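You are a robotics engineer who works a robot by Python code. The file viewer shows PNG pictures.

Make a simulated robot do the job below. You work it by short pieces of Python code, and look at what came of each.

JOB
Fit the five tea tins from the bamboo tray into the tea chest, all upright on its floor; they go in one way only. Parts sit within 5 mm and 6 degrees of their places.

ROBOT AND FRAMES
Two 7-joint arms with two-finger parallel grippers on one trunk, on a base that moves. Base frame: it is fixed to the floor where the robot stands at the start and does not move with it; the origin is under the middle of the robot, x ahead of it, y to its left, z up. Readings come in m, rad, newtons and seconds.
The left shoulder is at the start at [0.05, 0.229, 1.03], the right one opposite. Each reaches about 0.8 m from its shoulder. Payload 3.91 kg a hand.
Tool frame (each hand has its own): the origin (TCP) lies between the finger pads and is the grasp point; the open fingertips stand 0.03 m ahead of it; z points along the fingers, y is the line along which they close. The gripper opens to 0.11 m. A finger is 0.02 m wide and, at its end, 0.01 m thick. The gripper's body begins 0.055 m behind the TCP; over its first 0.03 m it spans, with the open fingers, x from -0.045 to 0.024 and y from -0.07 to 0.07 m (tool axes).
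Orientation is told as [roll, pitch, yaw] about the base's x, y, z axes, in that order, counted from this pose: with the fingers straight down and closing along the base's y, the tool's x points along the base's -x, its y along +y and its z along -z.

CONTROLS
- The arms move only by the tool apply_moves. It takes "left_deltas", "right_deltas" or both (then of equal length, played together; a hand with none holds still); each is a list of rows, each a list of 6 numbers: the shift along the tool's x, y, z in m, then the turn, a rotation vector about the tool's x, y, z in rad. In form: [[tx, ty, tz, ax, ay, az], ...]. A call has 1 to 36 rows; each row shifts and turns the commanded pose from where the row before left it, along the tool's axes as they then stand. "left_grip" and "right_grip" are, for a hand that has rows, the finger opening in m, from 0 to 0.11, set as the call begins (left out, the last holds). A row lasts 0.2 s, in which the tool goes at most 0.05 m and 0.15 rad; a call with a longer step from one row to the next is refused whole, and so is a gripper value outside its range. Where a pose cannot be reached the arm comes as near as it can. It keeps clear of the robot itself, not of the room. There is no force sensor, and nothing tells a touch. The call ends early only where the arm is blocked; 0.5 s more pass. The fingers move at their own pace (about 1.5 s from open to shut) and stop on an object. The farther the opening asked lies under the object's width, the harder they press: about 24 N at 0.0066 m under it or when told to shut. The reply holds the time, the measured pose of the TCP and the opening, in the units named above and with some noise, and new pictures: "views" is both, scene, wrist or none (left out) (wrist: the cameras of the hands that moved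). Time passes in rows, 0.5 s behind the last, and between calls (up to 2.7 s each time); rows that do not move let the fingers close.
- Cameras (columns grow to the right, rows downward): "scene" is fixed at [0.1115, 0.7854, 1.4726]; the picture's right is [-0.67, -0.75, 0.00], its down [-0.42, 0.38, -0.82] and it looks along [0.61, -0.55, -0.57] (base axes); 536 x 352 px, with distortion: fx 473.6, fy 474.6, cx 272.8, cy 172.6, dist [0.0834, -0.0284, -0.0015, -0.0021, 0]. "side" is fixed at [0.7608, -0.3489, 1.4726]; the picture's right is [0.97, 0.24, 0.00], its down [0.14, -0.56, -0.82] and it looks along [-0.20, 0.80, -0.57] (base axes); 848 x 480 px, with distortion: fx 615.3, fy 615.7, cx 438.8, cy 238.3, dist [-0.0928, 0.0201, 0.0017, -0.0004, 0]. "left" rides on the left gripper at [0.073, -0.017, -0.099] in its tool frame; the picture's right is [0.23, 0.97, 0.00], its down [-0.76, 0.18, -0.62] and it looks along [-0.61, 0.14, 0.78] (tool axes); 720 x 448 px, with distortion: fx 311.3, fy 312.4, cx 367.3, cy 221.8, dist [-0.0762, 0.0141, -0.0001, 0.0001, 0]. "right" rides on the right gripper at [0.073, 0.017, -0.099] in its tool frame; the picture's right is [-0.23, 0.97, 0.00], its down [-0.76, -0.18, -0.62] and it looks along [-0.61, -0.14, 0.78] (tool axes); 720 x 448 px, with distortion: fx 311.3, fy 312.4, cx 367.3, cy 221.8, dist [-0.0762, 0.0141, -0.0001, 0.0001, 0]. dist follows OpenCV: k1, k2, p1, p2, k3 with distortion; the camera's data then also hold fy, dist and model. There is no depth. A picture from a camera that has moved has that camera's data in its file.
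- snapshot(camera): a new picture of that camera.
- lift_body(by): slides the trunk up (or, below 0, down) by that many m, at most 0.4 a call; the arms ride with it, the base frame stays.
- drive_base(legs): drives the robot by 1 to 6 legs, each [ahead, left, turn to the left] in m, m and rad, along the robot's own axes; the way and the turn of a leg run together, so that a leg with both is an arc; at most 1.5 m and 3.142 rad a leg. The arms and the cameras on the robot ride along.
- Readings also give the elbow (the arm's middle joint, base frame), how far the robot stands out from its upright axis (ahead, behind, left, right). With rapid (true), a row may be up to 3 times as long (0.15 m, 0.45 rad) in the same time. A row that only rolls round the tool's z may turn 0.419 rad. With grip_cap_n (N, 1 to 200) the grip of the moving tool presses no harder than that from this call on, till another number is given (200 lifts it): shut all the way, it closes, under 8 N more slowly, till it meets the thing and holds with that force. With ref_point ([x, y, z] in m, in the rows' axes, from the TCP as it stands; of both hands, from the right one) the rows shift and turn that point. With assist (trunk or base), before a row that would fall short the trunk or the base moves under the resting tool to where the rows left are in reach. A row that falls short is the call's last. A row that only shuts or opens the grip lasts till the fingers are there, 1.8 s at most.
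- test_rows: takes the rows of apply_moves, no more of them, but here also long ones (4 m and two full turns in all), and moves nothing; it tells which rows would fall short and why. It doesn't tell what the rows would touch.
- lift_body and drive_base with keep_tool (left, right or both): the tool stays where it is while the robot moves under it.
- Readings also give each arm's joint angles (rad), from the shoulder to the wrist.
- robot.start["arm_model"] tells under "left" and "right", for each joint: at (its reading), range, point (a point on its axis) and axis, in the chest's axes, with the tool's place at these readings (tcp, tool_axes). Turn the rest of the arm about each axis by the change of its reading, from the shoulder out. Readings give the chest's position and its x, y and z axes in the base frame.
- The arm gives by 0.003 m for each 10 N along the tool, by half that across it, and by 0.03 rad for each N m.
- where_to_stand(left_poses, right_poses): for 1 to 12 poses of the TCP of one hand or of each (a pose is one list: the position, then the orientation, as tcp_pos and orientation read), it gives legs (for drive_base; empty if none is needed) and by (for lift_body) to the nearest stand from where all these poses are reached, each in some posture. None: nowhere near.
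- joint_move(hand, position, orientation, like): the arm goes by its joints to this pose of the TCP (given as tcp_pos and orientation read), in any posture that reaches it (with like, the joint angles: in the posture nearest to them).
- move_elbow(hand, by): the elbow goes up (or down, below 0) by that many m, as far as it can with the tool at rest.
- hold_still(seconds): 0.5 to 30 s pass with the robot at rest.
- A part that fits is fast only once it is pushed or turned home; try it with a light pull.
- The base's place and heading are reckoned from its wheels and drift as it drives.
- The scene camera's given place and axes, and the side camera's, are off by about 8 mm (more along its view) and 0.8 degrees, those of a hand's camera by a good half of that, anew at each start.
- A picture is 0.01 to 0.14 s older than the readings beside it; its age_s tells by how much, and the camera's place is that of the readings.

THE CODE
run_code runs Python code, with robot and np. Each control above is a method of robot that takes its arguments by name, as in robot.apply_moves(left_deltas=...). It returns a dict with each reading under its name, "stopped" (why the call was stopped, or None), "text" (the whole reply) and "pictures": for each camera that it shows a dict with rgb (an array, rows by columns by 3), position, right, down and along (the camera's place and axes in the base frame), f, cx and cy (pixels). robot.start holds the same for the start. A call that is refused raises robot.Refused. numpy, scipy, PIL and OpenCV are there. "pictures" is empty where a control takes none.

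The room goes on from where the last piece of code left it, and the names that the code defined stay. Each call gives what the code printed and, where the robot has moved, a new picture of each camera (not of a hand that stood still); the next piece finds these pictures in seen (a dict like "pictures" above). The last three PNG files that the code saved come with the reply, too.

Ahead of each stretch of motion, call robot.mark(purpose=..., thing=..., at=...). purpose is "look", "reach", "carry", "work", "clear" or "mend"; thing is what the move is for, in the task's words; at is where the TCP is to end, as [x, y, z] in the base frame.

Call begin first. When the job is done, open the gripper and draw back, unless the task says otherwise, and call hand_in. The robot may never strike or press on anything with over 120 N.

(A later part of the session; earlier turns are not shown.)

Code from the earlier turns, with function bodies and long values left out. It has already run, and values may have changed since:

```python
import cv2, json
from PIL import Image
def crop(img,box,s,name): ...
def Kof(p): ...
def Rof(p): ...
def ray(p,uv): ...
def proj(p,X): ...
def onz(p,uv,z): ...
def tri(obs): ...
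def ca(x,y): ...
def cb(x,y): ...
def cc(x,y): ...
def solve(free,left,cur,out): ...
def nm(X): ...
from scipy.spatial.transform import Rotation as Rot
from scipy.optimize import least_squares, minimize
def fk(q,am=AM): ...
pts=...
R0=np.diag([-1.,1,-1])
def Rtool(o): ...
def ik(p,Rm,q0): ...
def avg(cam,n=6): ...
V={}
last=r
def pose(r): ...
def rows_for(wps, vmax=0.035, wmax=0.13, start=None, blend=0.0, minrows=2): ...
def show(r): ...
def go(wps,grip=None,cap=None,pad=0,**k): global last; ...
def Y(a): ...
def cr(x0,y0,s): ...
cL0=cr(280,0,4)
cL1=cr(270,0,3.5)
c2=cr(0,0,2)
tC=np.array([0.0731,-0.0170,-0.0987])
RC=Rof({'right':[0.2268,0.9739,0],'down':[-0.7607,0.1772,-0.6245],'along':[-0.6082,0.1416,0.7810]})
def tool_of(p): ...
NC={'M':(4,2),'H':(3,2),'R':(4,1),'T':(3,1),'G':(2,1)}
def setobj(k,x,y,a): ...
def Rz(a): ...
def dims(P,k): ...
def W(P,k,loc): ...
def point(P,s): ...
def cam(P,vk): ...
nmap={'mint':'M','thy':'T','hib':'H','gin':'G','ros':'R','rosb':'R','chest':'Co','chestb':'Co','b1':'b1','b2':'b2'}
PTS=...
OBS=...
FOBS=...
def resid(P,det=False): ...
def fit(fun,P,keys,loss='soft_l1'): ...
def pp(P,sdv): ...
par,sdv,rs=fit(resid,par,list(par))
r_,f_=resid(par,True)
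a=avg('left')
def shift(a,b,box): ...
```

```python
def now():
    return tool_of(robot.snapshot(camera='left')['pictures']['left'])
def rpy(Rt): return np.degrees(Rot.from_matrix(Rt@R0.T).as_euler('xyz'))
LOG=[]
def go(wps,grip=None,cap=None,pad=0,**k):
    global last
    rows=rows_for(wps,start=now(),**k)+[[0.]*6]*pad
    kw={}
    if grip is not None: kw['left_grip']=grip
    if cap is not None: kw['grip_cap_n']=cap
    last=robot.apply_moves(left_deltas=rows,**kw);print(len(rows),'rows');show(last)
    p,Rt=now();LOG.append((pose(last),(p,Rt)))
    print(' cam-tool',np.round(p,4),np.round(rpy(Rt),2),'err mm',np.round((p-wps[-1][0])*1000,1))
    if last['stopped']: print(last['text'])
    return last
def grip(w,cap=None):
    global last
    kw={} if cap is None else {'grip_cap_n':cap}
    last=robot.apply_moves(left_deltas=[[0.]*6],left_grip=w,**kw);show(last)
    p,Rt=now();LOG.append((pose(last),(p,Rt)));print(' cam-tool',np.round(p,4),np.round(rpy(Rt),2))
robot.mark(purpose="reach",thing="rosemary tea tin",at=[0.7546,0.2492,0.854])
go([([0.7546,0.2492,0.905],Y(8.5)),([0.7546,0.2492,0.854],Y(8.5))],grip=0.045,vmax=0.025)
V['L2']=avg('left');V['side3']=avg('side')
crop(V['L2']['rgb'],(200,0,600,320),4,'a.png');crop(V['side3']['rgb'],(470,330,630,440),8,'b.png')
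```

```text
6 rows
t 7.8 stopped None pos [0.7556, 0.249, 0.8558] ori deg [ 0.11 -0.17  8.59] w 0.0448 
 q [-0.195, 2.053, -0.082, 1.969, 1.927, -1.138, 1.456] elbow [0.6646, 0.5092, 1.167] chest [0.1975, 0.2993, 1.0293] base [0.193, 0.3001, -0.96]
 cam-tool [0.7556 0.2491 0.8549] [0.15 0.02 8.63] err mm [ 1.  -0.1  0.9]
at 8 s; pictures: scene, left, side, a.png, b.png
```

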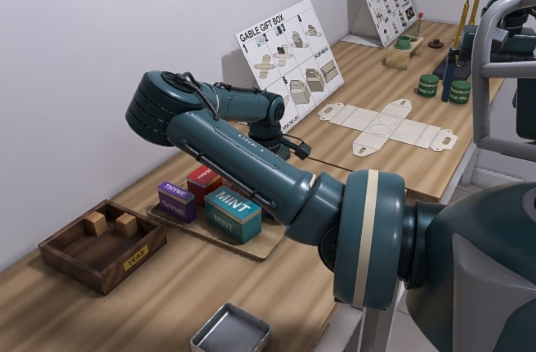

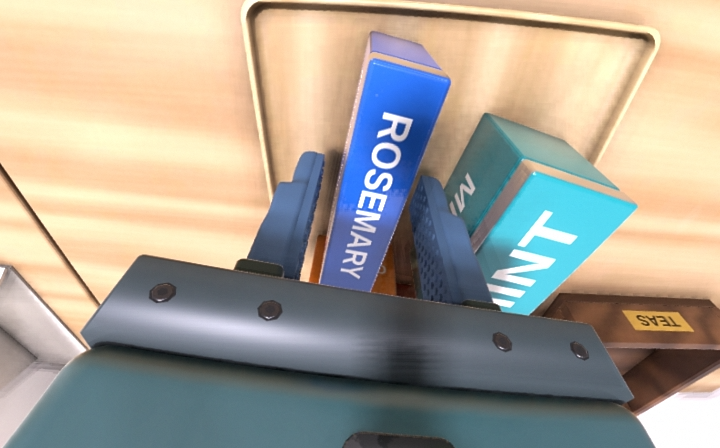

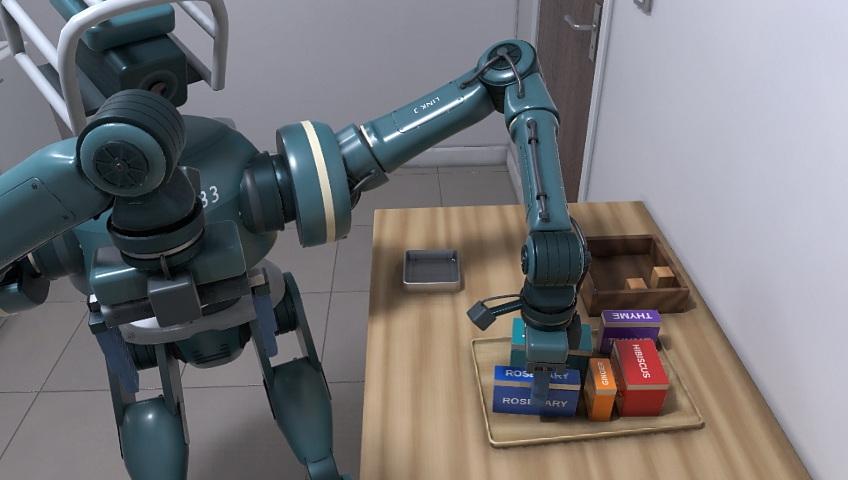

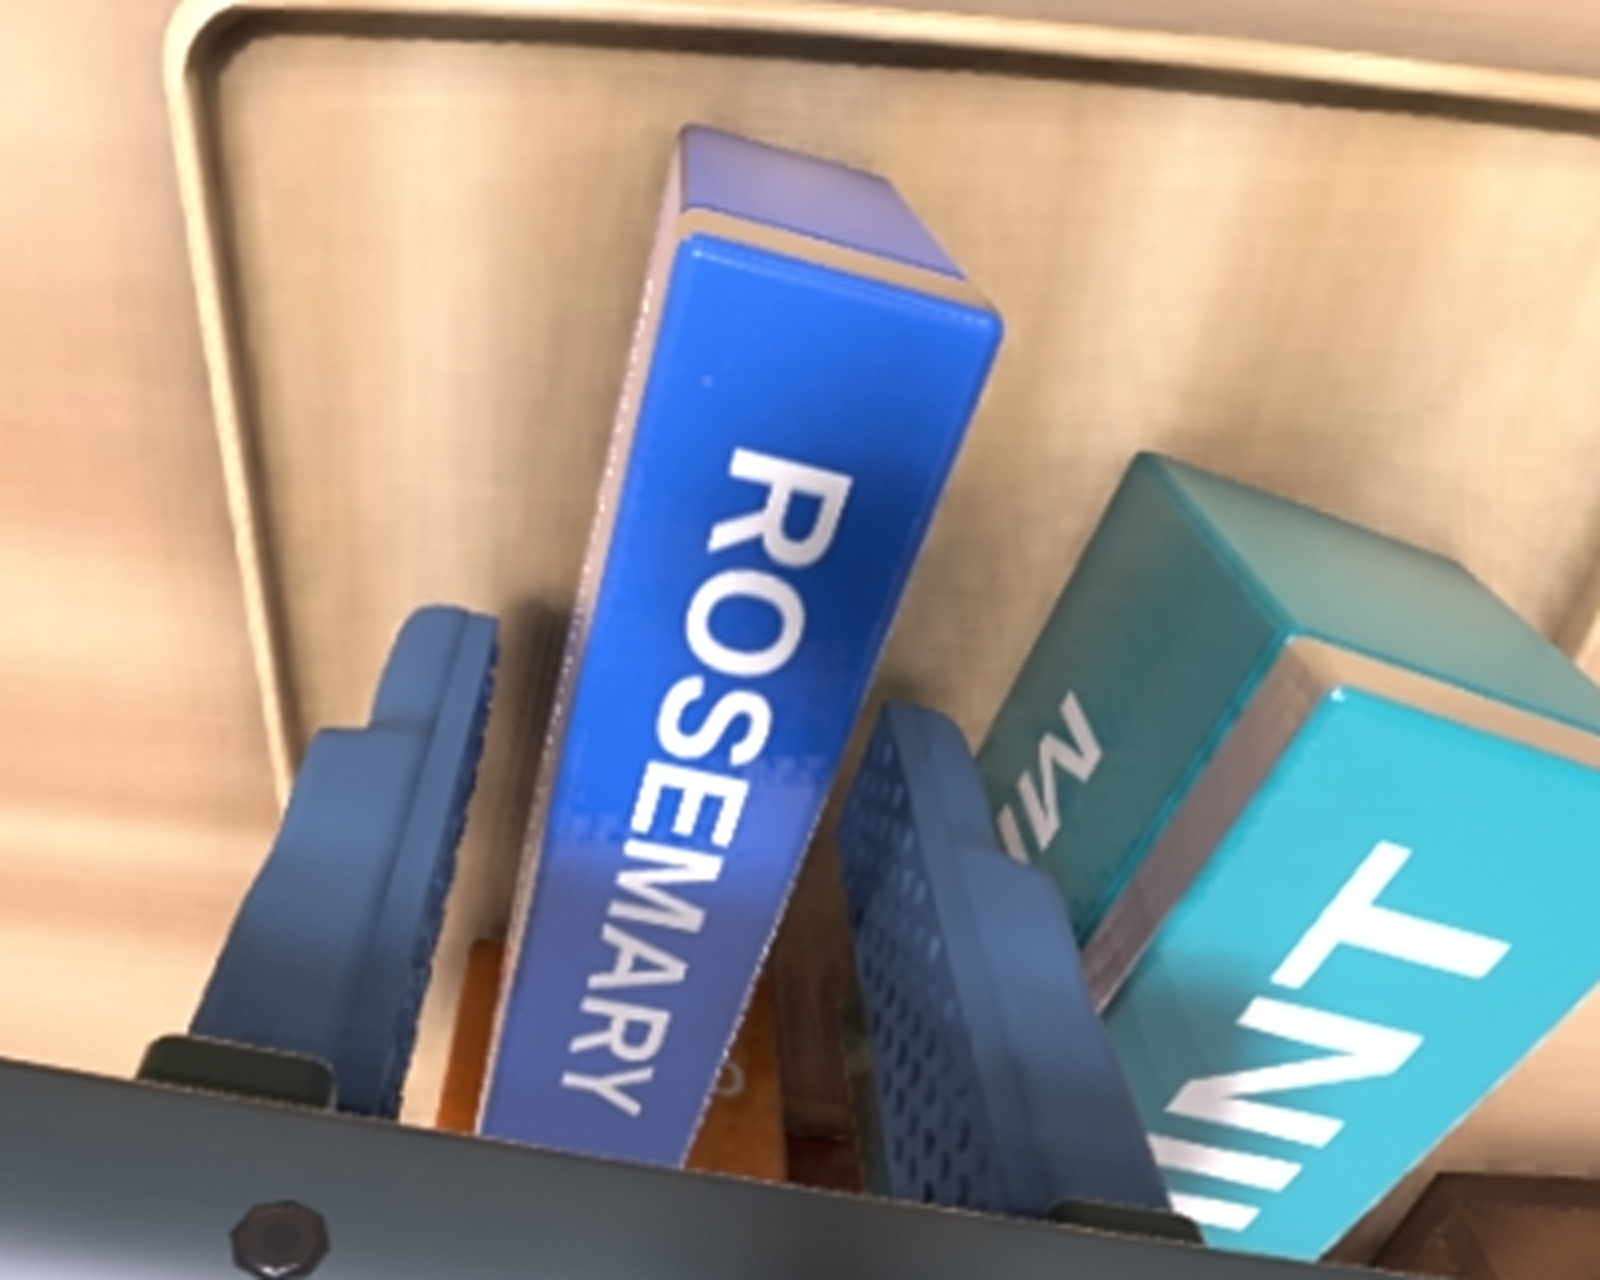

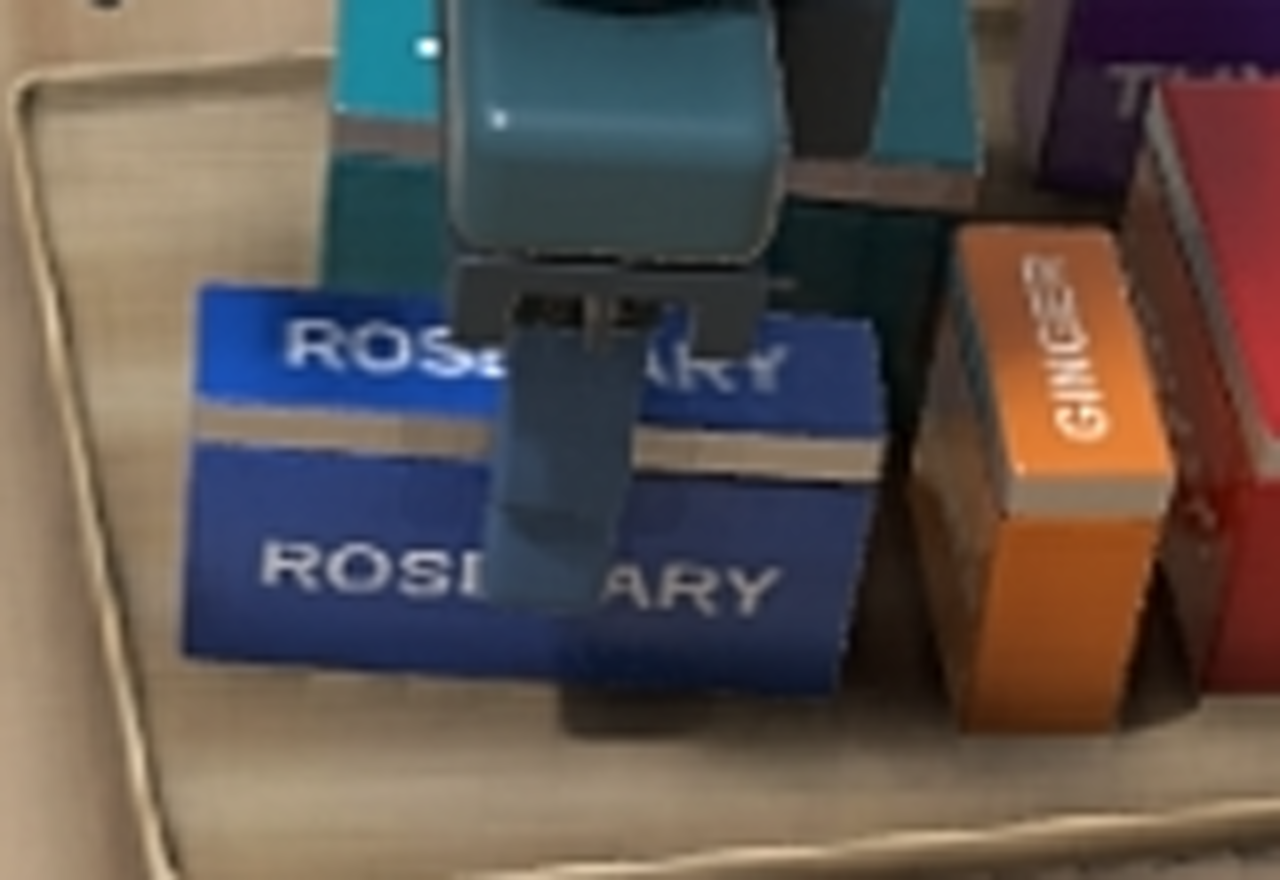

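```python
grip(0.018)
V['L3']=avg('left');V['side4']=avg('side');print(shift(V['L3'],V['L2'],(340,20,460,150)))
def CW(u,v,z,P=None):
    P=P or par; return W(P,'C',[u,v,z])
ca_=np.degrees(par['Ca'])
tgt=CW(-0.01465+0.004,0.0586-0.005,0.912)
robot.mark(purpose="carry",thing="rosemary tea tin",at=[float(x) for x in CW(-0.01465,0.0586,0.8614)])
wps=[([0.7550,0.2492,0.948],Y(8.6)),(CW(-0.0107,0.03,0.942),Y(ca_)),(tgt,Y(ca_))]
print(robot.test_rows(left_deltas=rows_for(wps,start=now()))['text'])
if last['left_width']>0.02:
    go(wps,vmax=0.035)
    V['L4']=avg('left');V['side5']=avg('side');V['scene5']=avg('scene')
    crop(V['L4']['rgb'],(140,0,620,320),3.5,'a.png');crop(V['side5']['rgb'],(550,180,710,330),8,'b.png')
```

```text
t 8.5 stopped None pos [0.7555, 0.249, 0.8557] ori deg [0.11 0.   8.02] w 0.0273 
 q [-0.195, 2.053, -0.082, 1.969, 1.925, -1.138, 1.447] elbow [0.6646, 0.5092, 1.167] chest [0.1975, 0.2993, 1.0293] base [0.193, 0.3001, -0.96]
 cam-tool [0.7558 0.2494 0.8541] [0.08 0.   8.13]
((-0.15767308426340776, -0.10929736533083201), 0.9987006623067973)
every row is in reach
16 rows
t 12.1 stopped None pos [0.8522, 0.6163, 0.9122] ori deg [-0.29 -0.34 17.07] w 0.0273 
 q [0.824, 2.222, -1.257, 1.37, 2.063, -1.363, 0.426] elbow [0.5548, 0.639, 1.1521] chest [0.1971, 0.3004, 1.0303] base [0.193, 0.3001, -0.96]
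 cam-tool [0.8504 0.6176 0.9118] [-0.33 -0.16 17.03] err mm [-2.9 -0.6 -0.2]
at 12 s; pictures: scene, left, side, a.png, b.png
```

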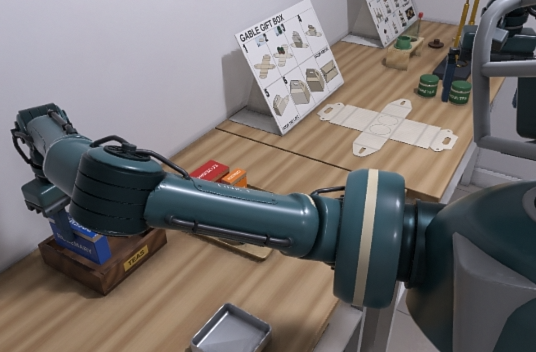

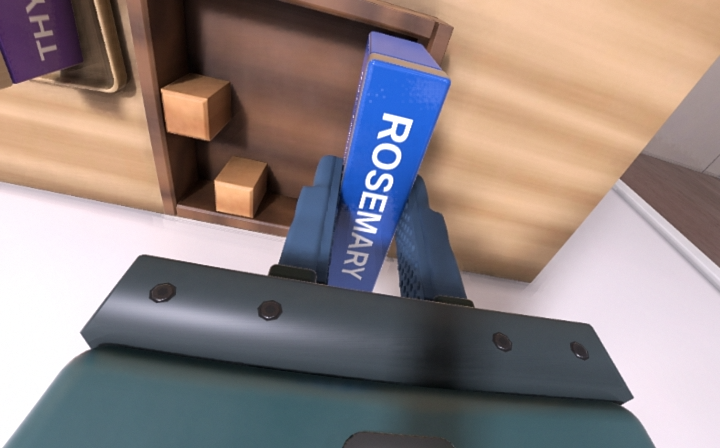

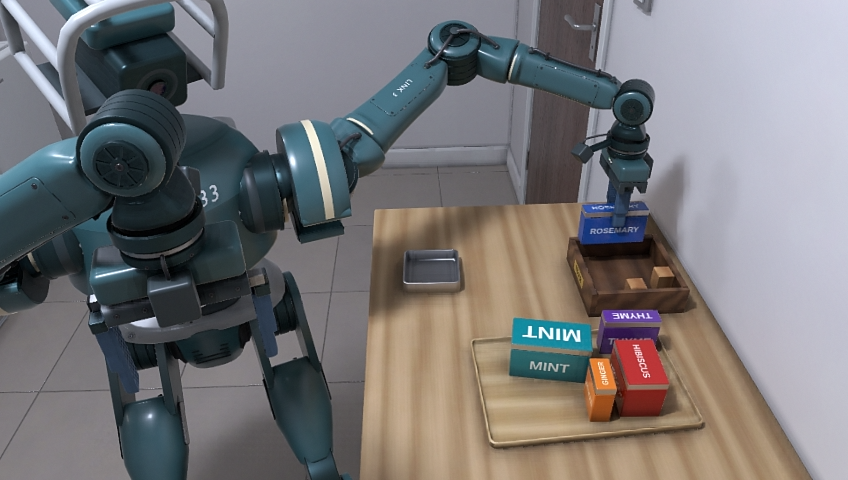

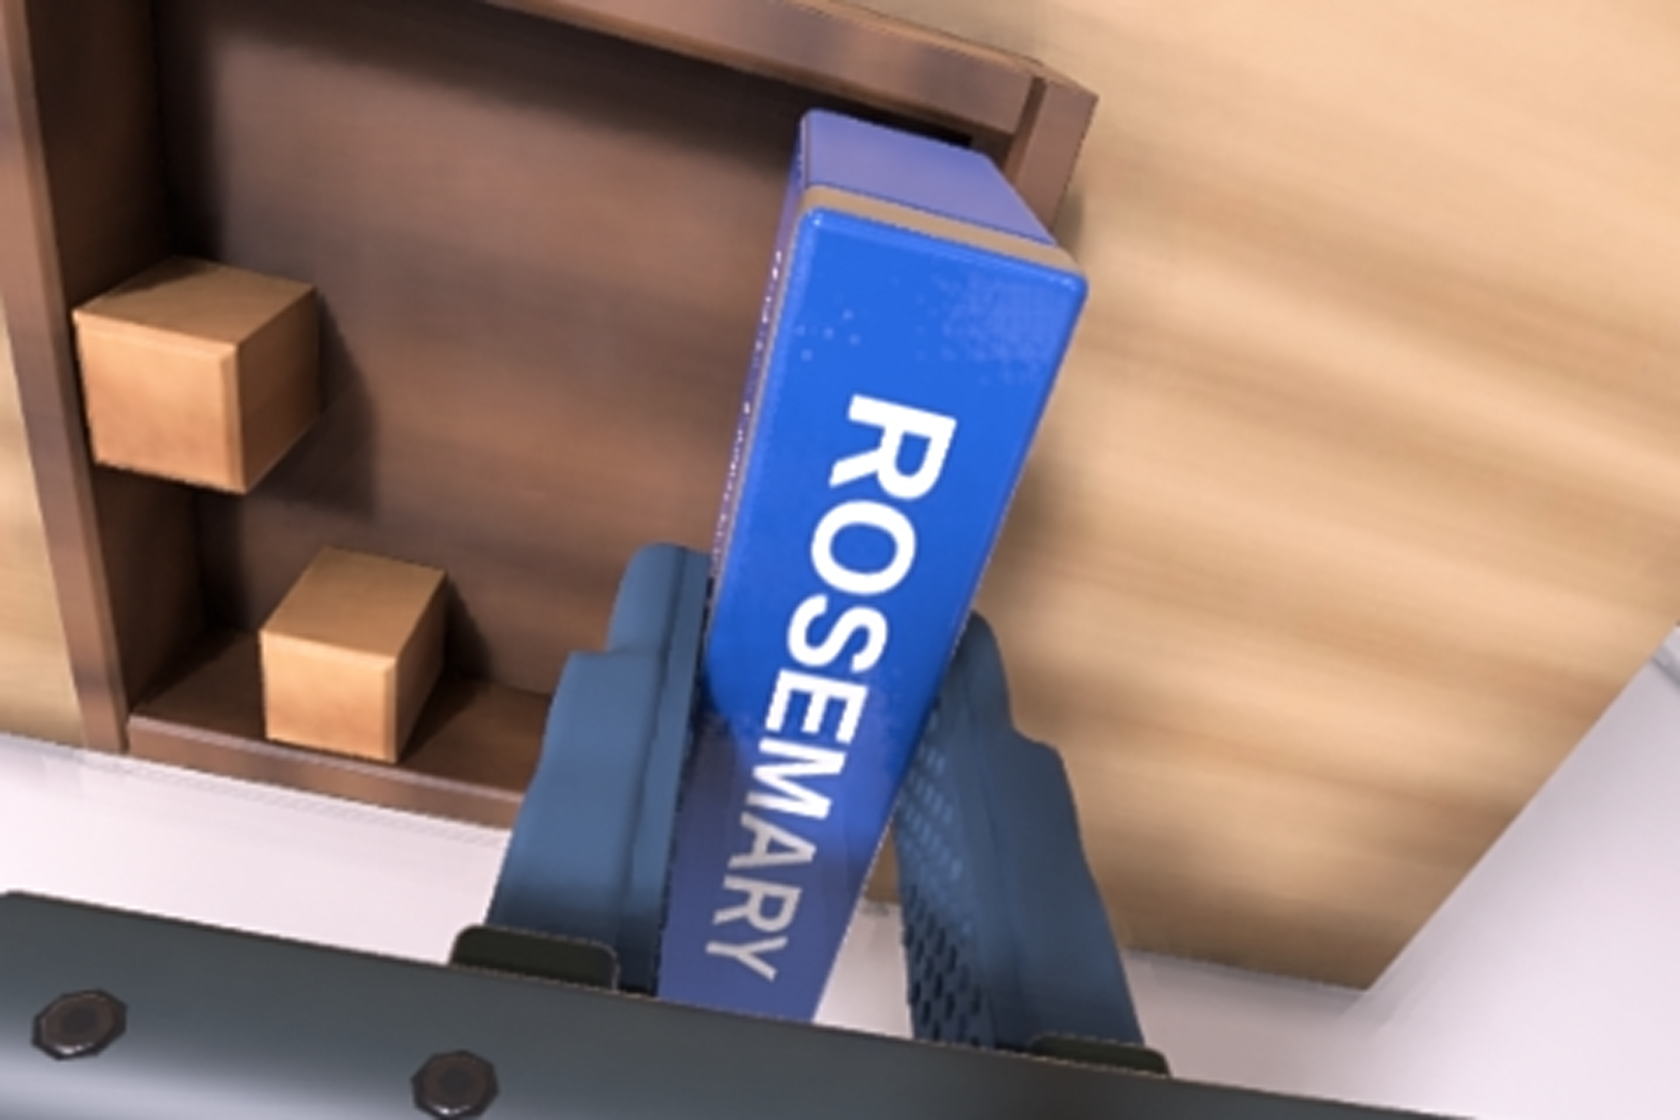

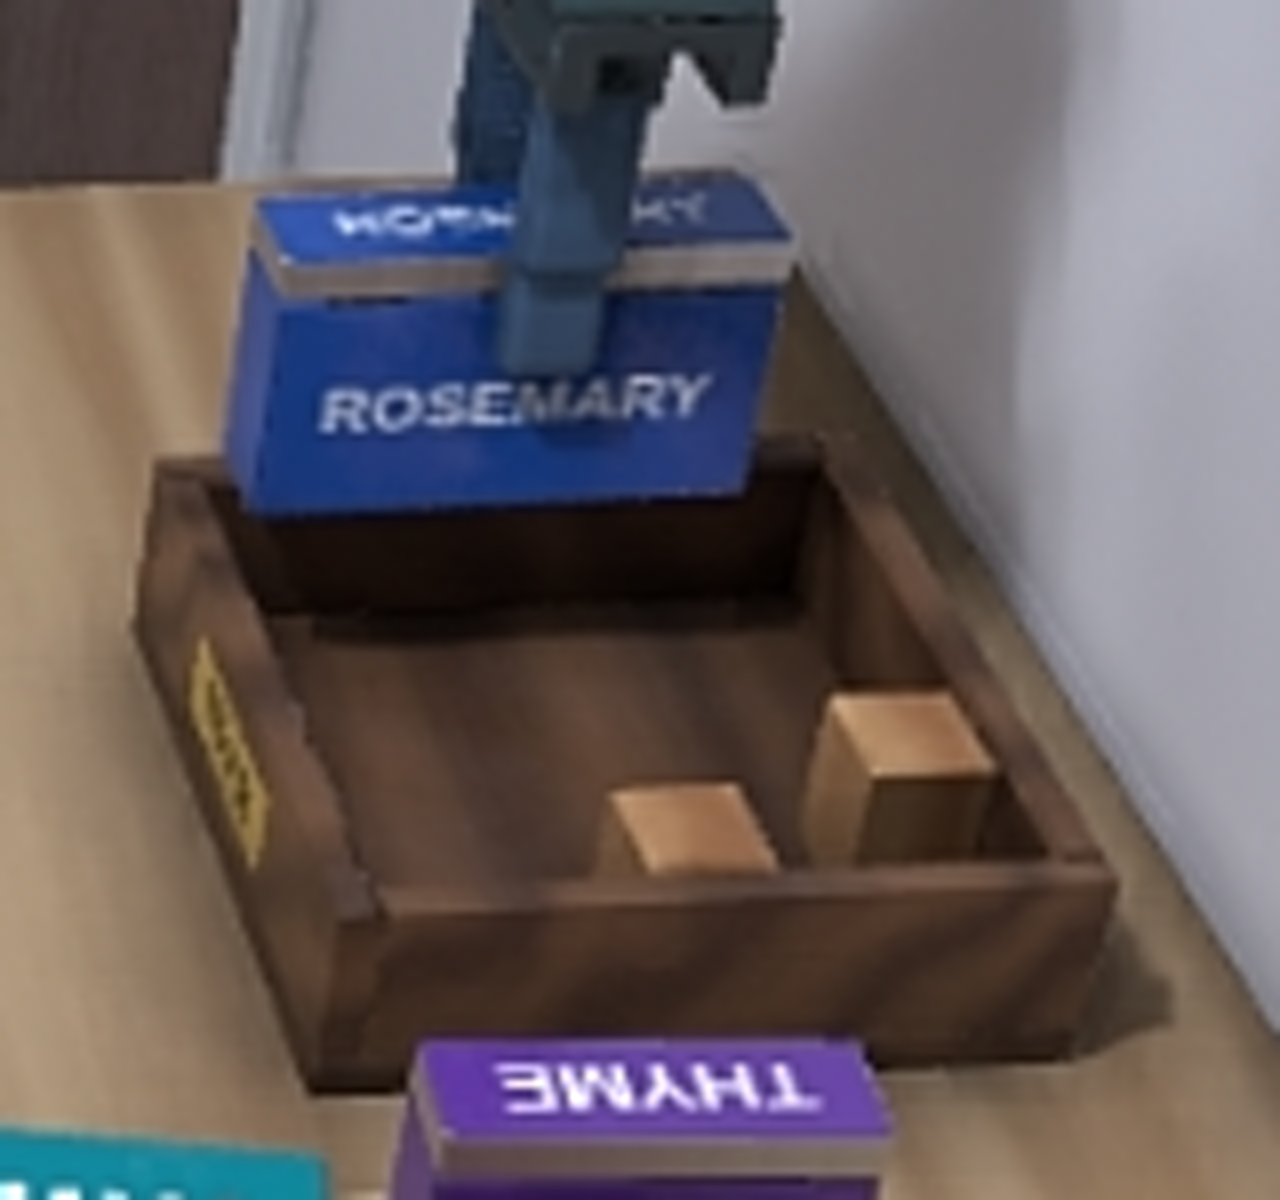

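```python
print('bg shift L3 vs L2',shift(V['L3'],V['L2'],(480,100,650,290)),shift(V['L3'],V['L2'],(230,0,330,100)))
print('tin L4 vs L3',shift(V['L4'],V['L3'],(365,100,420,200)))
def enh(img,g=0.6,lo=0,hi=200): return (np.clip((img.astype(float)-lo)/(hi-lo),0,1)**g*255).astype(np.uint8)
crop(enh(V['L4']['rgb']),(320,0,480,110),10,'a.png')
crop(enh(V['L4']['rgb']),(110,0,330,250),6,'b.png')
crop(enh(V['scene5']['rgb']),(25,195,185,305),9,'c.png')
```

```text
bg shift L3 vs L2 ((-0.3232751499188993, 0.44144261239557636), 0.7998965251225012) ((0.6035245941420015, -0.8166027327540633), 1.0402535469055176)
tin L4 vs L3 ((0.08058162507857958, -0.15893607678533783), 0.9170080842971802)
at 12 s; pictures: a.png, b.png, c.png
```

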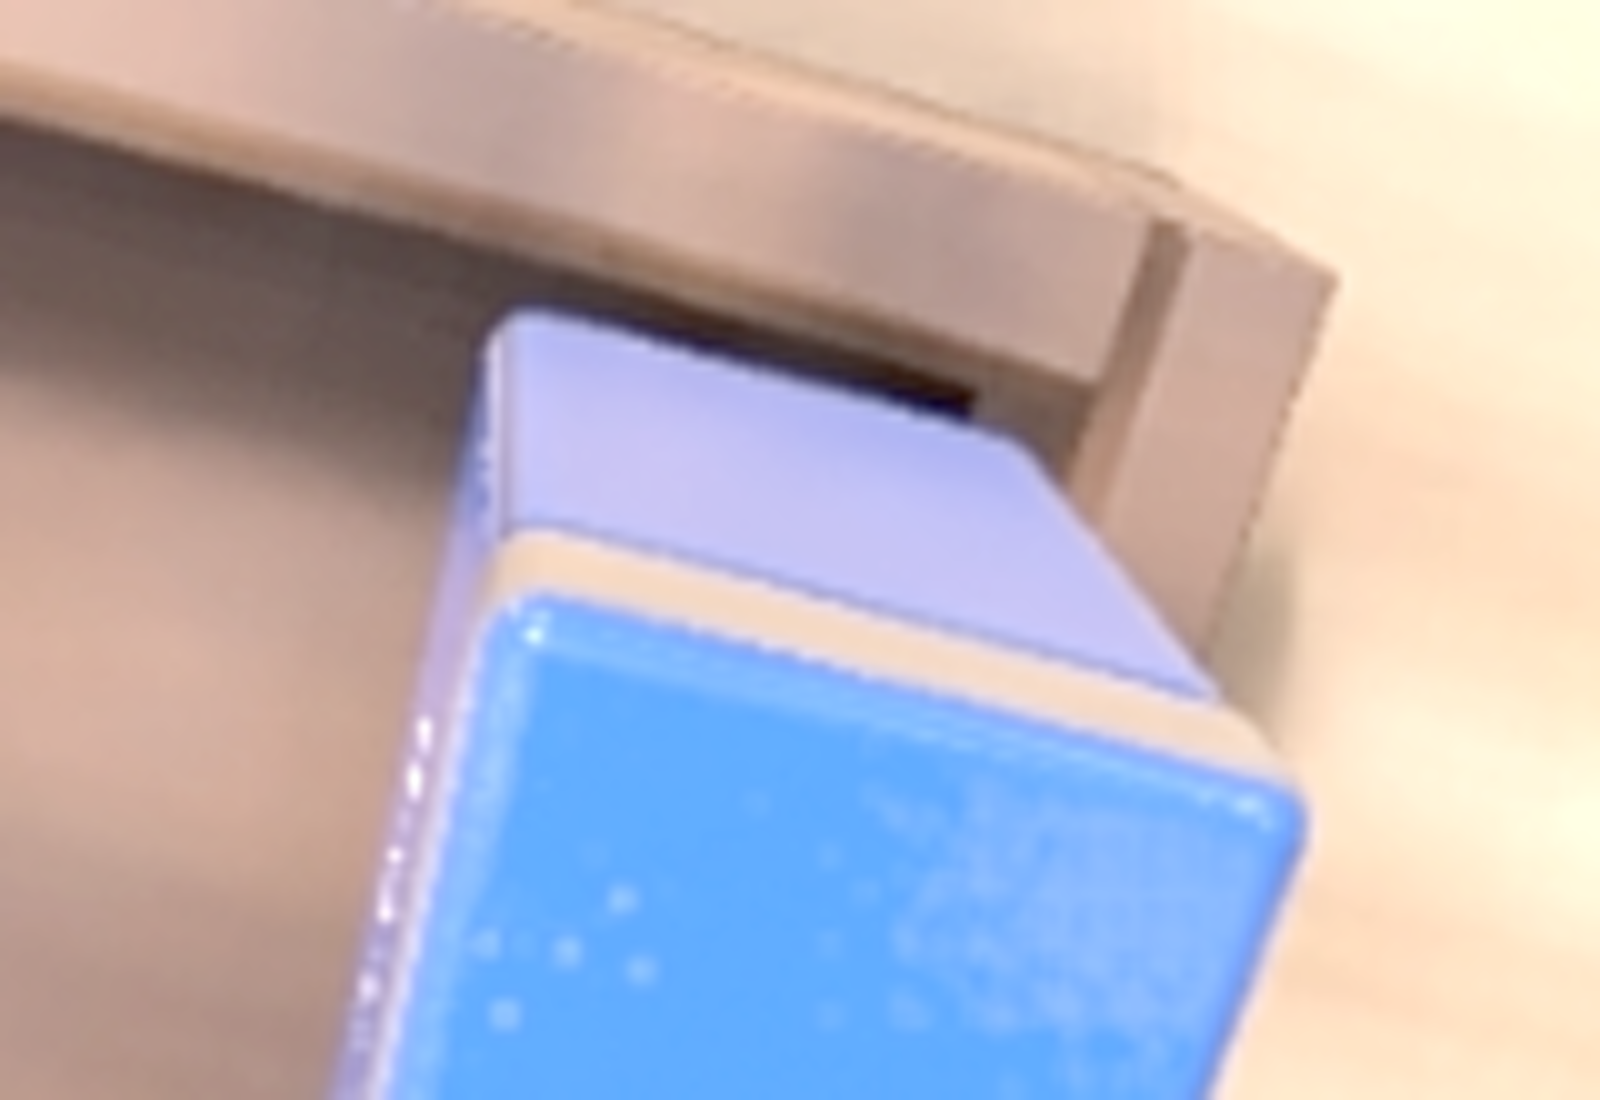

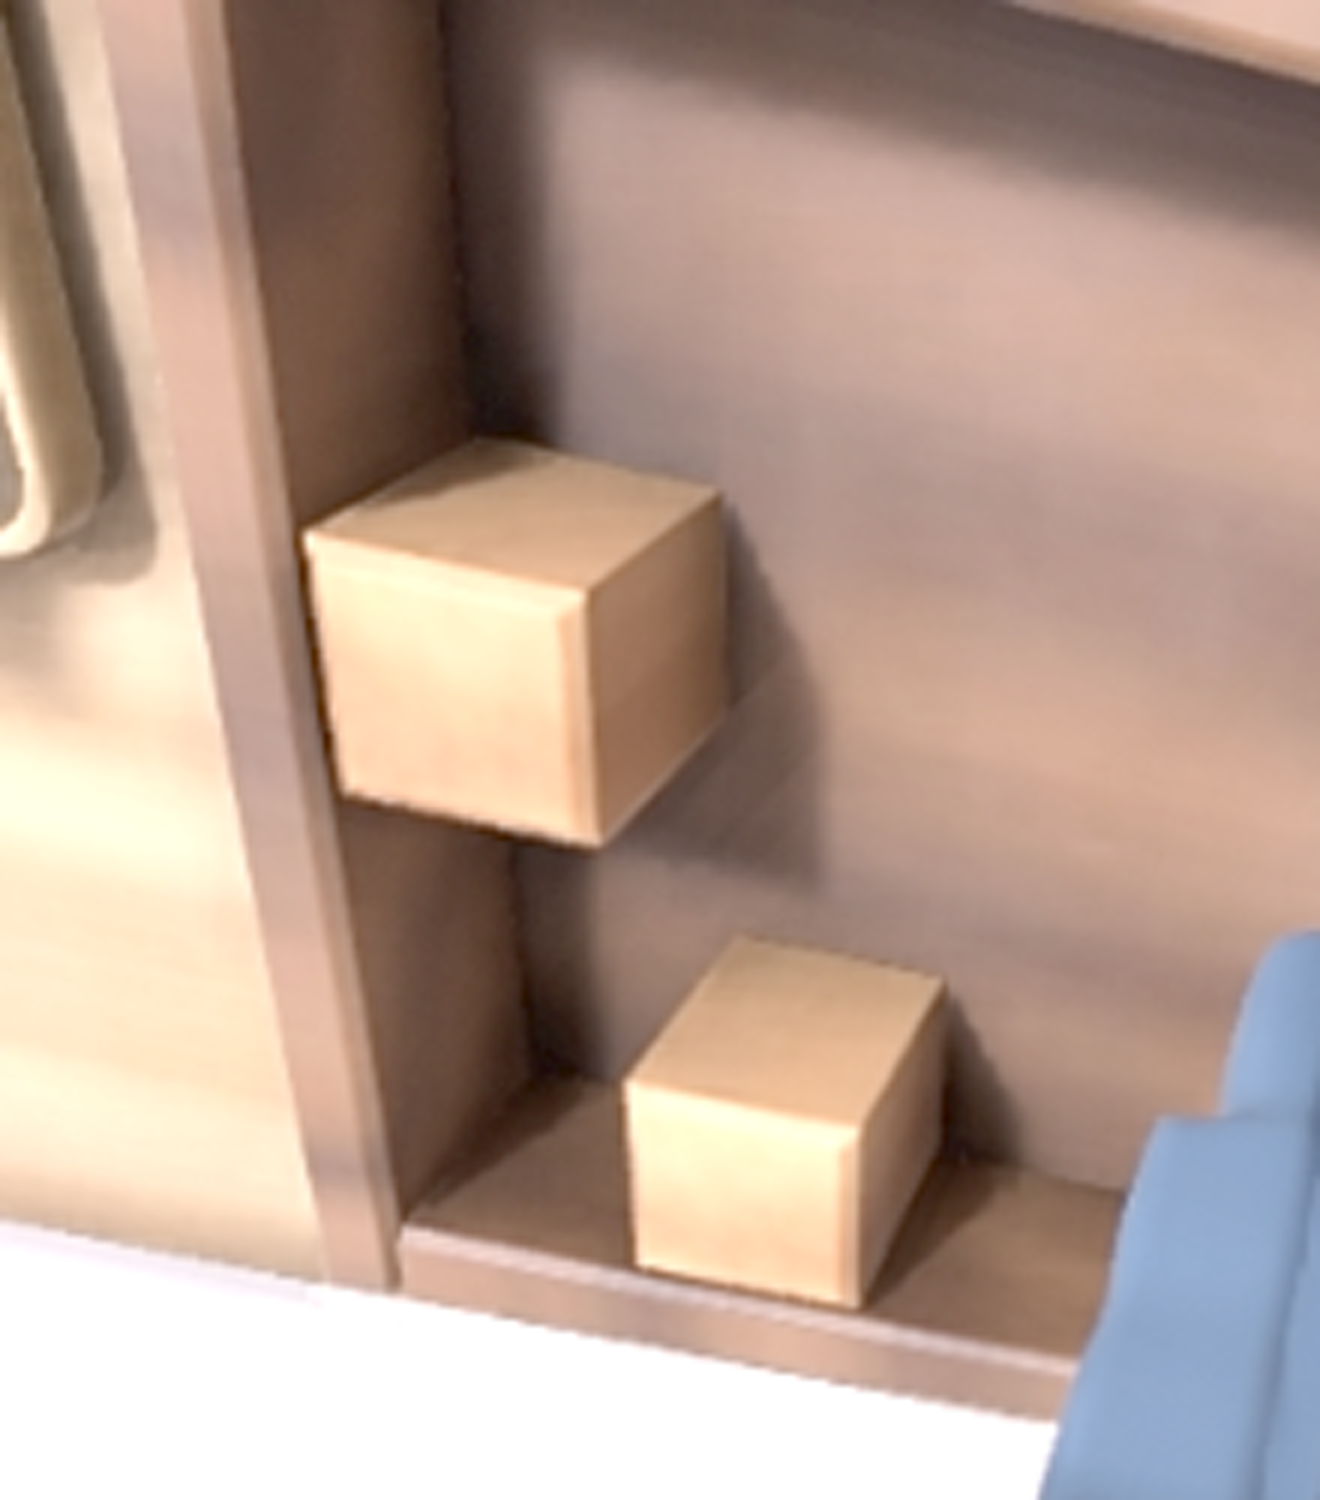

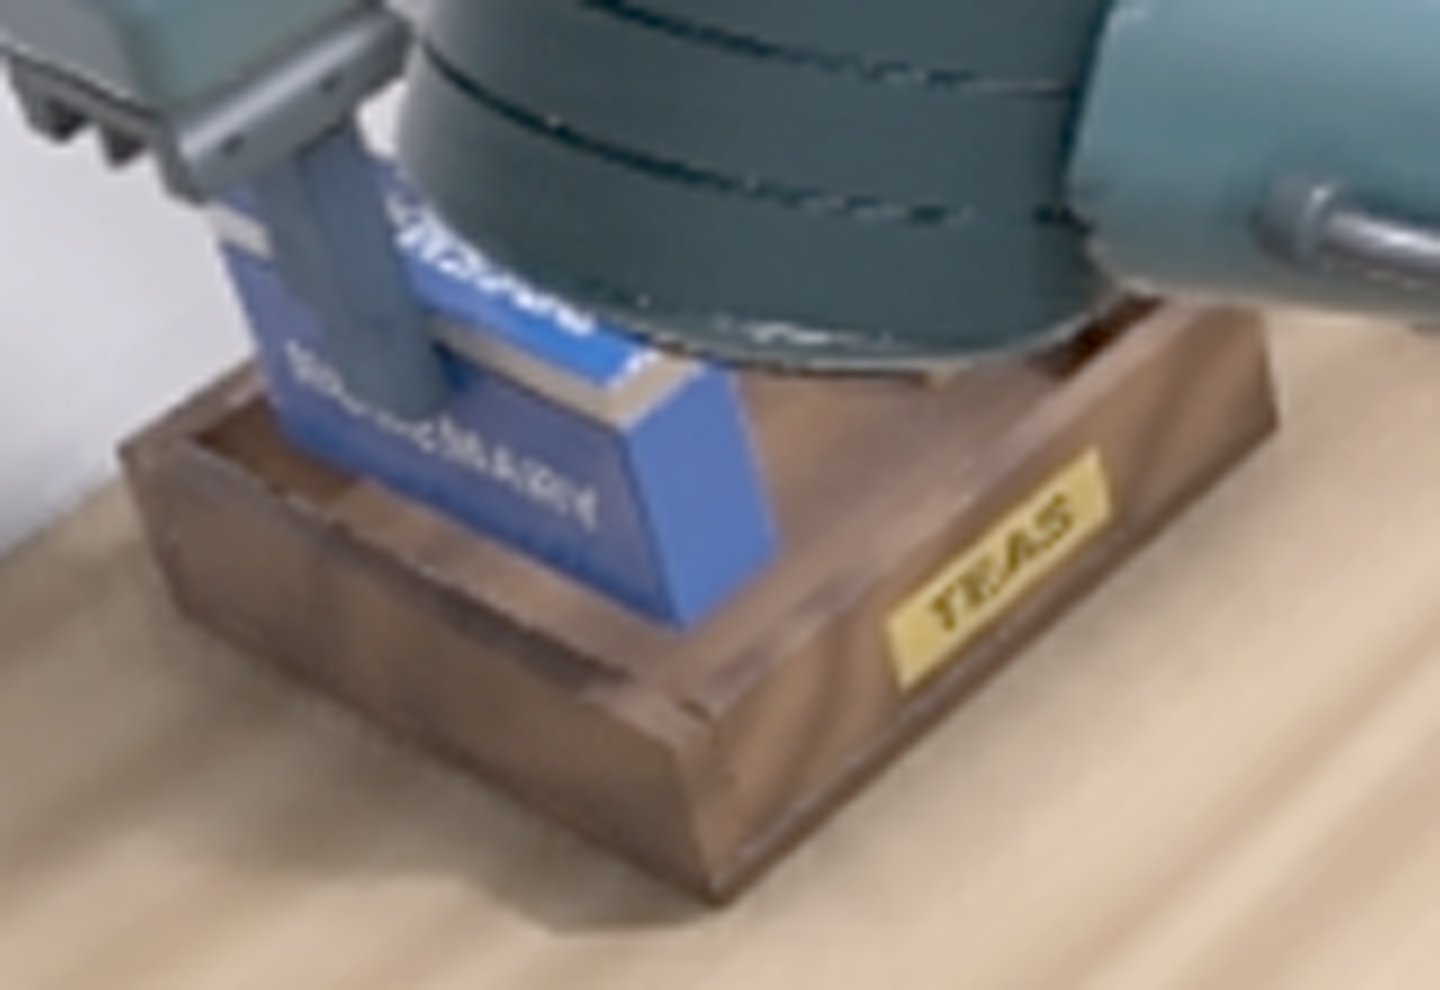

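```python
from scipy.ndimage import map_coordinates, gaussian_filter1d
import time
par.update(ch=0.002,rr=0.0015,bt=0.0015,bb=0.0105,be=0.0002,g=0.002,inn=0.147,zblk=par['zr'])
def rv2R(v): return cv2.Rodrigues(np.array(v,float))[0]
def addview(k,st,w=None,tool=None):
    v=V[k];v['st']=dict(st);v['w']=w;v['tv']=k if v['cam']=='left' else tool
    v['Rn']=Rof(v)
    if v['cam']=='left':
        v['tool']=tool_of(v)
        for i in range(6): par.setdefault(f'{k}_{i}',0.)
    v['lab']=cv2.GaussianBlur(np.sqrt(v['rgb'].astype(np.float32))*16,(0,0),0.5)
def toolP(P,k):
    p,Rt=V[k]['tool'];e=[P[f'{k}_{i}'] for i in range(6)]
    return p+np.array(e[:3]),rv2R(e[3:])@Rt
def camP(P,k):
    v=V[k];c=v['cam'];dv=[P[f'{c}{i}'] for i in range(6)]
    if c=='left':
        p,Rt=toolP(P,k);Rn=RC@Rt.T;pos=p+Rt@tC
    else: Rn=v['Rn'];pos=v['position']
    return pos+Rn.T@np.array(dv[:3]),rv2R(dv[3:])@Rn
def cam(P,k):
    pos,Rm=camP(P,k);o=dict(V[k]);o['position']=pos;o['right'],o['down'],o['along']=Rm;return o
def objP(P,k,s):
    # tin frames: origin at the top's middle; chest frame: origin at z=0
    if s[0]=='C': return np.array([P[s+'x'],P[s+'y'],0]),Rz(P[s+'a'])
    if len(s)==1: return np.array([P[s+'x'],P[s+'y'],P['zt']]),Rz(P[s+'a'])
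    if s[1]=='c': return np.array([P[s+'x'],P[s+'y'],P['zf']+P['h']+P.get(s+'z',0)]),Rz(P[s+'a'])
    if s[1]=='h':
        p,Rt=toolP(P,V[k]['tv']);Rg=Rt@R0
        return p+Rg@np.array([P[s+'x'],P[s+'y'],P[s+'z']]),Rg@rv2R([P[s+'r'],P[s+'p'],0])@Rz(P[s+'a'])
SD=[(1,0),(0,1),(-1,0),(0,-1)]
def ring(hx,hy,z,cx=0,cy=0):
    return [((cx+hx,cy-hy,z),(cx+hx,cy+hy,z)),((cx+hx,cy+hy,z),(cx-hx,cy+hy,z)),((cx-hx,cy+hy,z),(cx-hx,cy-hy,z)),((cx-hx,cy-hy,z),(cx+hx,cy-hy,z))]
def posts(hx,hy,z0,z1,cx=0,cy=0): return [((cx+a*hx,cy+b*hy,z0),(cx+a*hx,cy+b*hy,z1)) for a,b in[(1,1),(-1,1),(-1,-1),(1,-1)]]
def edges(P,s):
    if s[0]=='C':
        i=P['inn']/2;o=P['out']/2;ch=P['ch'];b=P['blk']/2
        E=ring(i,i,P['zr']-ch)+ring(i+ch,i+ch,P['zr'])+ring(o,o,P['zr'])+ring(i,i,P['zf'])+ring(o,o,P['ztab'])+posts(o,o,P['ztab'],P['zr'])
        for cu,cv in((0,-2),(2,-1)):
            c=(cu*P['bc'],cv*P['bc'])
            E+=ring(b,b,P['zblk']-ch,*c)+ring(b-ch,b-ch,P['zblk'],*c)+ring(b,b,P['zf'],*c)+posts(b,b,P['zf'],P['zblk']-ch,*c)
    else:
        D=dims(P,s)/2;r=P['rr'];e=P['be']
        E=ring(D[0]-r,D[1]-r,-r)+ring(D[0]-r,D[1]-r,-P['h']+r)+posts(D[0]-r,D[1]-r,-P['h']+r,-0.012)+ring(D[0]+e,D[1]+e,-P['bt'])+ring(D[0]+e,D[1]+e,-P['bb'])
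    return np.array(E,float)
def boxes(P,k):
    B=[];v=V[k]
    for s in v['st'].values():
        t,Rm=objP(P,k,s)
        if s[0]=='C':
            i=P['inn']/2+.0008;o=P['out']/2-.0005;z=(P['ztab'],P['zr']-.0012);b=P['blk']/2-.0008
            for bx in[((i,-o),(o,o)),((-o,-o),(-i,o)),((-o,i),(o,o)),((-o,-o),(o,-i))]: B.append((s,t,Rm,np.r_[bx[0],z[0]],np.r_[bx[1],z[1]]))
            for cu,cv in((0,-2),(2,-1)):
                c=np.array([cu,cv])*P['bc'];B.append((s,t,Rm,np.r_[c-b,z[0]],np.r_[c+b,P['zblk']-.0012]))
        else:
            D=dims(P,s)/2+.0005;B.append((s,t,Rm,np.r_[-D[:2],-P['h']],np.r_[D[:2],0.0005]))
    if v['tv']:
        t,Rm=toolP(P,v['tv']);w=v['w']/2
        for lo_,hi_ in[((-.0115,w-.001,-.06),(.0115,w+.0115,.0315)),((-.0115,-w-.0115,-.06),(.0115,-w+.001,.0315)),((-.0115,w,-.06),(.0115,w+.017,.011)),((-.0115,-w-.017,-.06),(.0115,-w,.011)),((-.014,w-.002,-.06),(.014,w+.019,-.043)),((-.014,-w-.019,-.06),(.014,-w+.002,-.043)),((-.046,-.07,-.2),(.0255,.07,-.054))]:
            B.append(('hand',t,Rm,np.array(lo_),np.array(hi_)))
    return B
def hidden(B,o,X,skip=None):
    h=np.zeros(len(X),bool)
    for s,t,Rm,a,b in B:
        if s==skip: continue
        oo=(o-t)@Rm;dd=(X-o)@Rm
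        with np.errstate(divide='ignore',invalid='ignore'):
            t0=(a-oo)/dd;t1=(b-oo)/dd
        tn=np.minimum(t0,t1).max(1);tf=np.maximum(t0,t1).min(1)
        h|=(tn<tf)&(tn<0.999)&(tf>0)
    return h
def detect(P,k,rng=2.0,thr=3.5,only=None,seg=9):
    v=V[k];c=cam(P,k);o=c['position'];B=boxes(P,k);out={};H_,W_=v['rgb'].shape[:2];Kk=Kof(v)
    for s in v['st'].values():
        if only and s not in only: continue
        t,Rm=objP(P,k,s);E=edges(P,s);ol=(o-t)@Rm;res=[]
        if s[0]!='C':
            D=dims(P,s)/2;fr=[ol[0]>D[0],ol[1]>D[1],ol[0]<-D[0],ol[1]<-D[1]];top=ol[2]>0
        for j,(a,b) in enumerate(E):
            sg=0
            if s[0]!='C':
                g_,i=divmod(j,4)
                if g_==0 and fr[i]: continue
                if g_ in(1,3,4) and not fr[i]: continue
                if g_==2 and fr[i]==fr[(i+1)%4]: continue
                if g_<3:
                    nn=np.cross(a-ol,b-ol);sg=-np.sign(nn@(np.array([0,0,-P['h']/2])-ol))
            nn=np.cross(a-ol,b-ol);nn/=np.linalg.norm(nn);Ln=np.linalg.norm(b-a)
            A_=t+Rm@(a+sg*P['rr']*nn);B_=t+Rm@(b+sg*P['rr']*nn)
            if min((A_-o)@c['along'],(B_-o)@c['along'])<0.03: continue
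            Lp=np.linalg.norm(np.diff(proj(c,[A_,B_]),axis=0));N=int(Lp)
            if N<8 or N>1500: continue
            mg=max(0.0025/Ln,1.5/N);ts=np.linspace(mg,1-mg,N)
            X=A_+ts[:,None]*(B_-A_);U=proj(c,X);T_=np.gradient(U,axis=0);T_/=np.linalg.norm(T_,axis=1)[:,None];Nn=np.c_[-T_[:,1],T_[:,0]]
            ok=~hidden(B,o,X,None if s[0]=='C' else s)&(U[:,0]>4)&(U[:,0]<W_-5)&(U[:,1]>3)&(U[:,1]<H_-5)
            ns=max(1,int(round(N/seg)))
            for idx in np.array_split(np.arange(N),ns):
                if not ok[idx].all(): continue
                of=np.arange(-rng-.75,rng+.76,0.25);Q=U[idx][:,None]+of[None,:,None]*Nn[idx][:,None]
                pr=np.stack([map_coordinates(v['lab'][...,ch],[Q[...,1],Q[...,0]],order=1,mode='nearest').mean(0) for ch in range(3)],1)
                g=np.linalg.norm(pr[4:]-pr[:-4],axis=1);oo=of[2:-2]
                pk=[i for i in range(1,len(g)-1) if g[i]>=g[i-1] and g[i]>g[i+1] and g[i]>thr]
                if not pk: continue
                i=max(pk,key=lambda i:g[i]*np.exp(-0.5*(oo[i]/(rng*0.7))**2))
                off=oo[i]+0.25*0.5*(g[i-1]-g[i+1])/(g[i-1]-2*g[i]+g[i+1])
                m_=idx[len(idx)//2];uv=U[m_]+off*Nn[m_]
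                nrm=cv2.undistortPointsIter(np.array([[uv]],float),Kk,np.array(v['dist'],float),None,None,(3,50,1e-10))[0,0]
                dr=np.r_[nrm,1];dr/=np.linalg.norm(dr)
                res.append([j,sg,*dr,*uv,np.linalg.norm(X[m_]-o),min(1,g[i]/12)])
        if res: out[s]=np.array(res)
    v['obs']=out if not only else {**v.get('obs',{}),**out}
def vres(P,k,cache):
    v=V[k];o,Rc=camP(P,k);out={}
    for s,ob in v['obs'].items():
        if s[0] not in cache: cache[s[0]]=edges(P,s)
        E=cache[s[0]];t,Rm=objP(P,k,s);ol=(o-t)@Rm
        nn=np.cross(E[:,0]-ol,E[:,1]-ol);nn/=np.linalg.norm(nn,axis=1)[:,None]
        dl=ob[:,2:5]@Rc@Rm
        out[s]=((nn[ob[:,0].astype(int)]*dl).sum(1)-ob[:,1]*P['rr']/ob[:,7])*v['f']
    return out
PRI={f'left{i}':(0,0.003 if i<3 else 0.006) for i in range(6)}
PRI.update({f'{c}{i}':(0,0.015 if i<3 else 0.02) for c in('side','scene') for i in range(6)})
PRI.update(ch=(0.002,0.0005),rr=(0.0015,0.0005),be=(0.0002,0.0002),bt=(0.0015,0.0007))
def mkres(views):
    def f(P):
        cache={};r=[]
        for k in views:
            for s,e in vres(P,k,cache).items(): r.append(e*V[k]['obs'][s][:,8]/0.35)
        pr=[(P[a]-m_)/s_ for a,(m_,s_) in PRI.items()]
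        for k in views:
            if V[k]['cam']=='left': pr+=[P[f'{k}_{i}']/(0.0005 if i<3 else 0.0015) for i in range(6)]
        # linear-loss priors: spread over several small terms
        return np.r_[np.concatenate(r),np.repeat(np.array(pr)/3,9)]
    return f
def overlay(P,k,box,s,name,en=True,lines=True):
    v=V[k];x0,y0,x1,y1=box;img=enh(v['rgb'],0.7,0,230) if en else v['rgb']
    im=cv2.resize(img[y0:y1,x0:x1],None,fx=s,fy=s,interpolation=cv2.INTER_CUBIC);c=cam(P,k);B=boxes(P,k);o=c['position']
    tp=lambda u:(int(round((u[0]-x0+.5)*s-.5)),int(round((u[1]-y0+.5)*s-.5)))
    for st in v['st'].values():
        t,Rm=objP(P,k,st);E=edges(P,st)
        if st[0]!='C':
            D=dims(P,st)/2;E=np.array(ring(D[0],D[1],-0.0008)+ring(D[0],D[1],-P['h']+.0008)+posts(D[0]-.0004,D[1]-.0004,-P['h'],0))
            Bs=[(b if b[0]!=st else (b[0],b[1],b[2],b[3]+.002,b[4]-.002)) for b in B]
        else: Bs=B
        for a,b in E:
            X=t+(a+np.linspace(0,1,max(int(np.linalg.norm(b-a)*700),3))[:,None]*(b-a))@Rm.T
            X=X[((X-o)@c['along']>0.03)]
            if not len(X): continue
            X=X[~hidden(Bs,o,X)]
            if len(X) and lines:
                for u in proj(c,X):
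                    if abs(u).max()<2000: cv2.circle(im,tp(u),1,(0,255,0),-1)
    for st,ob in v.get('obs',{}).items():
        for u in ob[:,5:7]: cv2.circle(im,tp(u),2,(255,0,0),-1)
    Image.fromarray(im).save(name)
def sethand(s,x,y,z,a,sy=0.0003):
    par.update({s+'x':x,s+'y':y,s+'z':z,s+'a':np.radians(a),s+'r':0.,s+'p':0.})
    PRI.update({s+'y':(0,sy),s+'r':(0,0.005),s+'a':(np.radians(a),0.005),s+'p':(0,0.03)})
ALL={k:k for k in 'MRTHGC'}
addview('side0',ALL);addview('scene0',ALL);addview('L0',ALL,0.11);addview('L1',ALL,0.06);addview('L2',ALL,0.045)
sethand('Rh',-0.001,0,-0.0085,0)
st={**ALL,'R':'Rh'}
addview('L3',st,0.0273);addview('L4',st,0.0273);addview('side5',st,0.0273,'L4');addview('side3',ALL,0.045,'L2')
overlay(par,'L4',(100,0,480,260),4,'a.png');overlay(par,'side5',(550,180,710,330),8,'b.png');overlay(par,'L2',(280,0,660,320),4,'c.png')
```

```text
at 12 s; pictures: a.png, b.png, c.png
```

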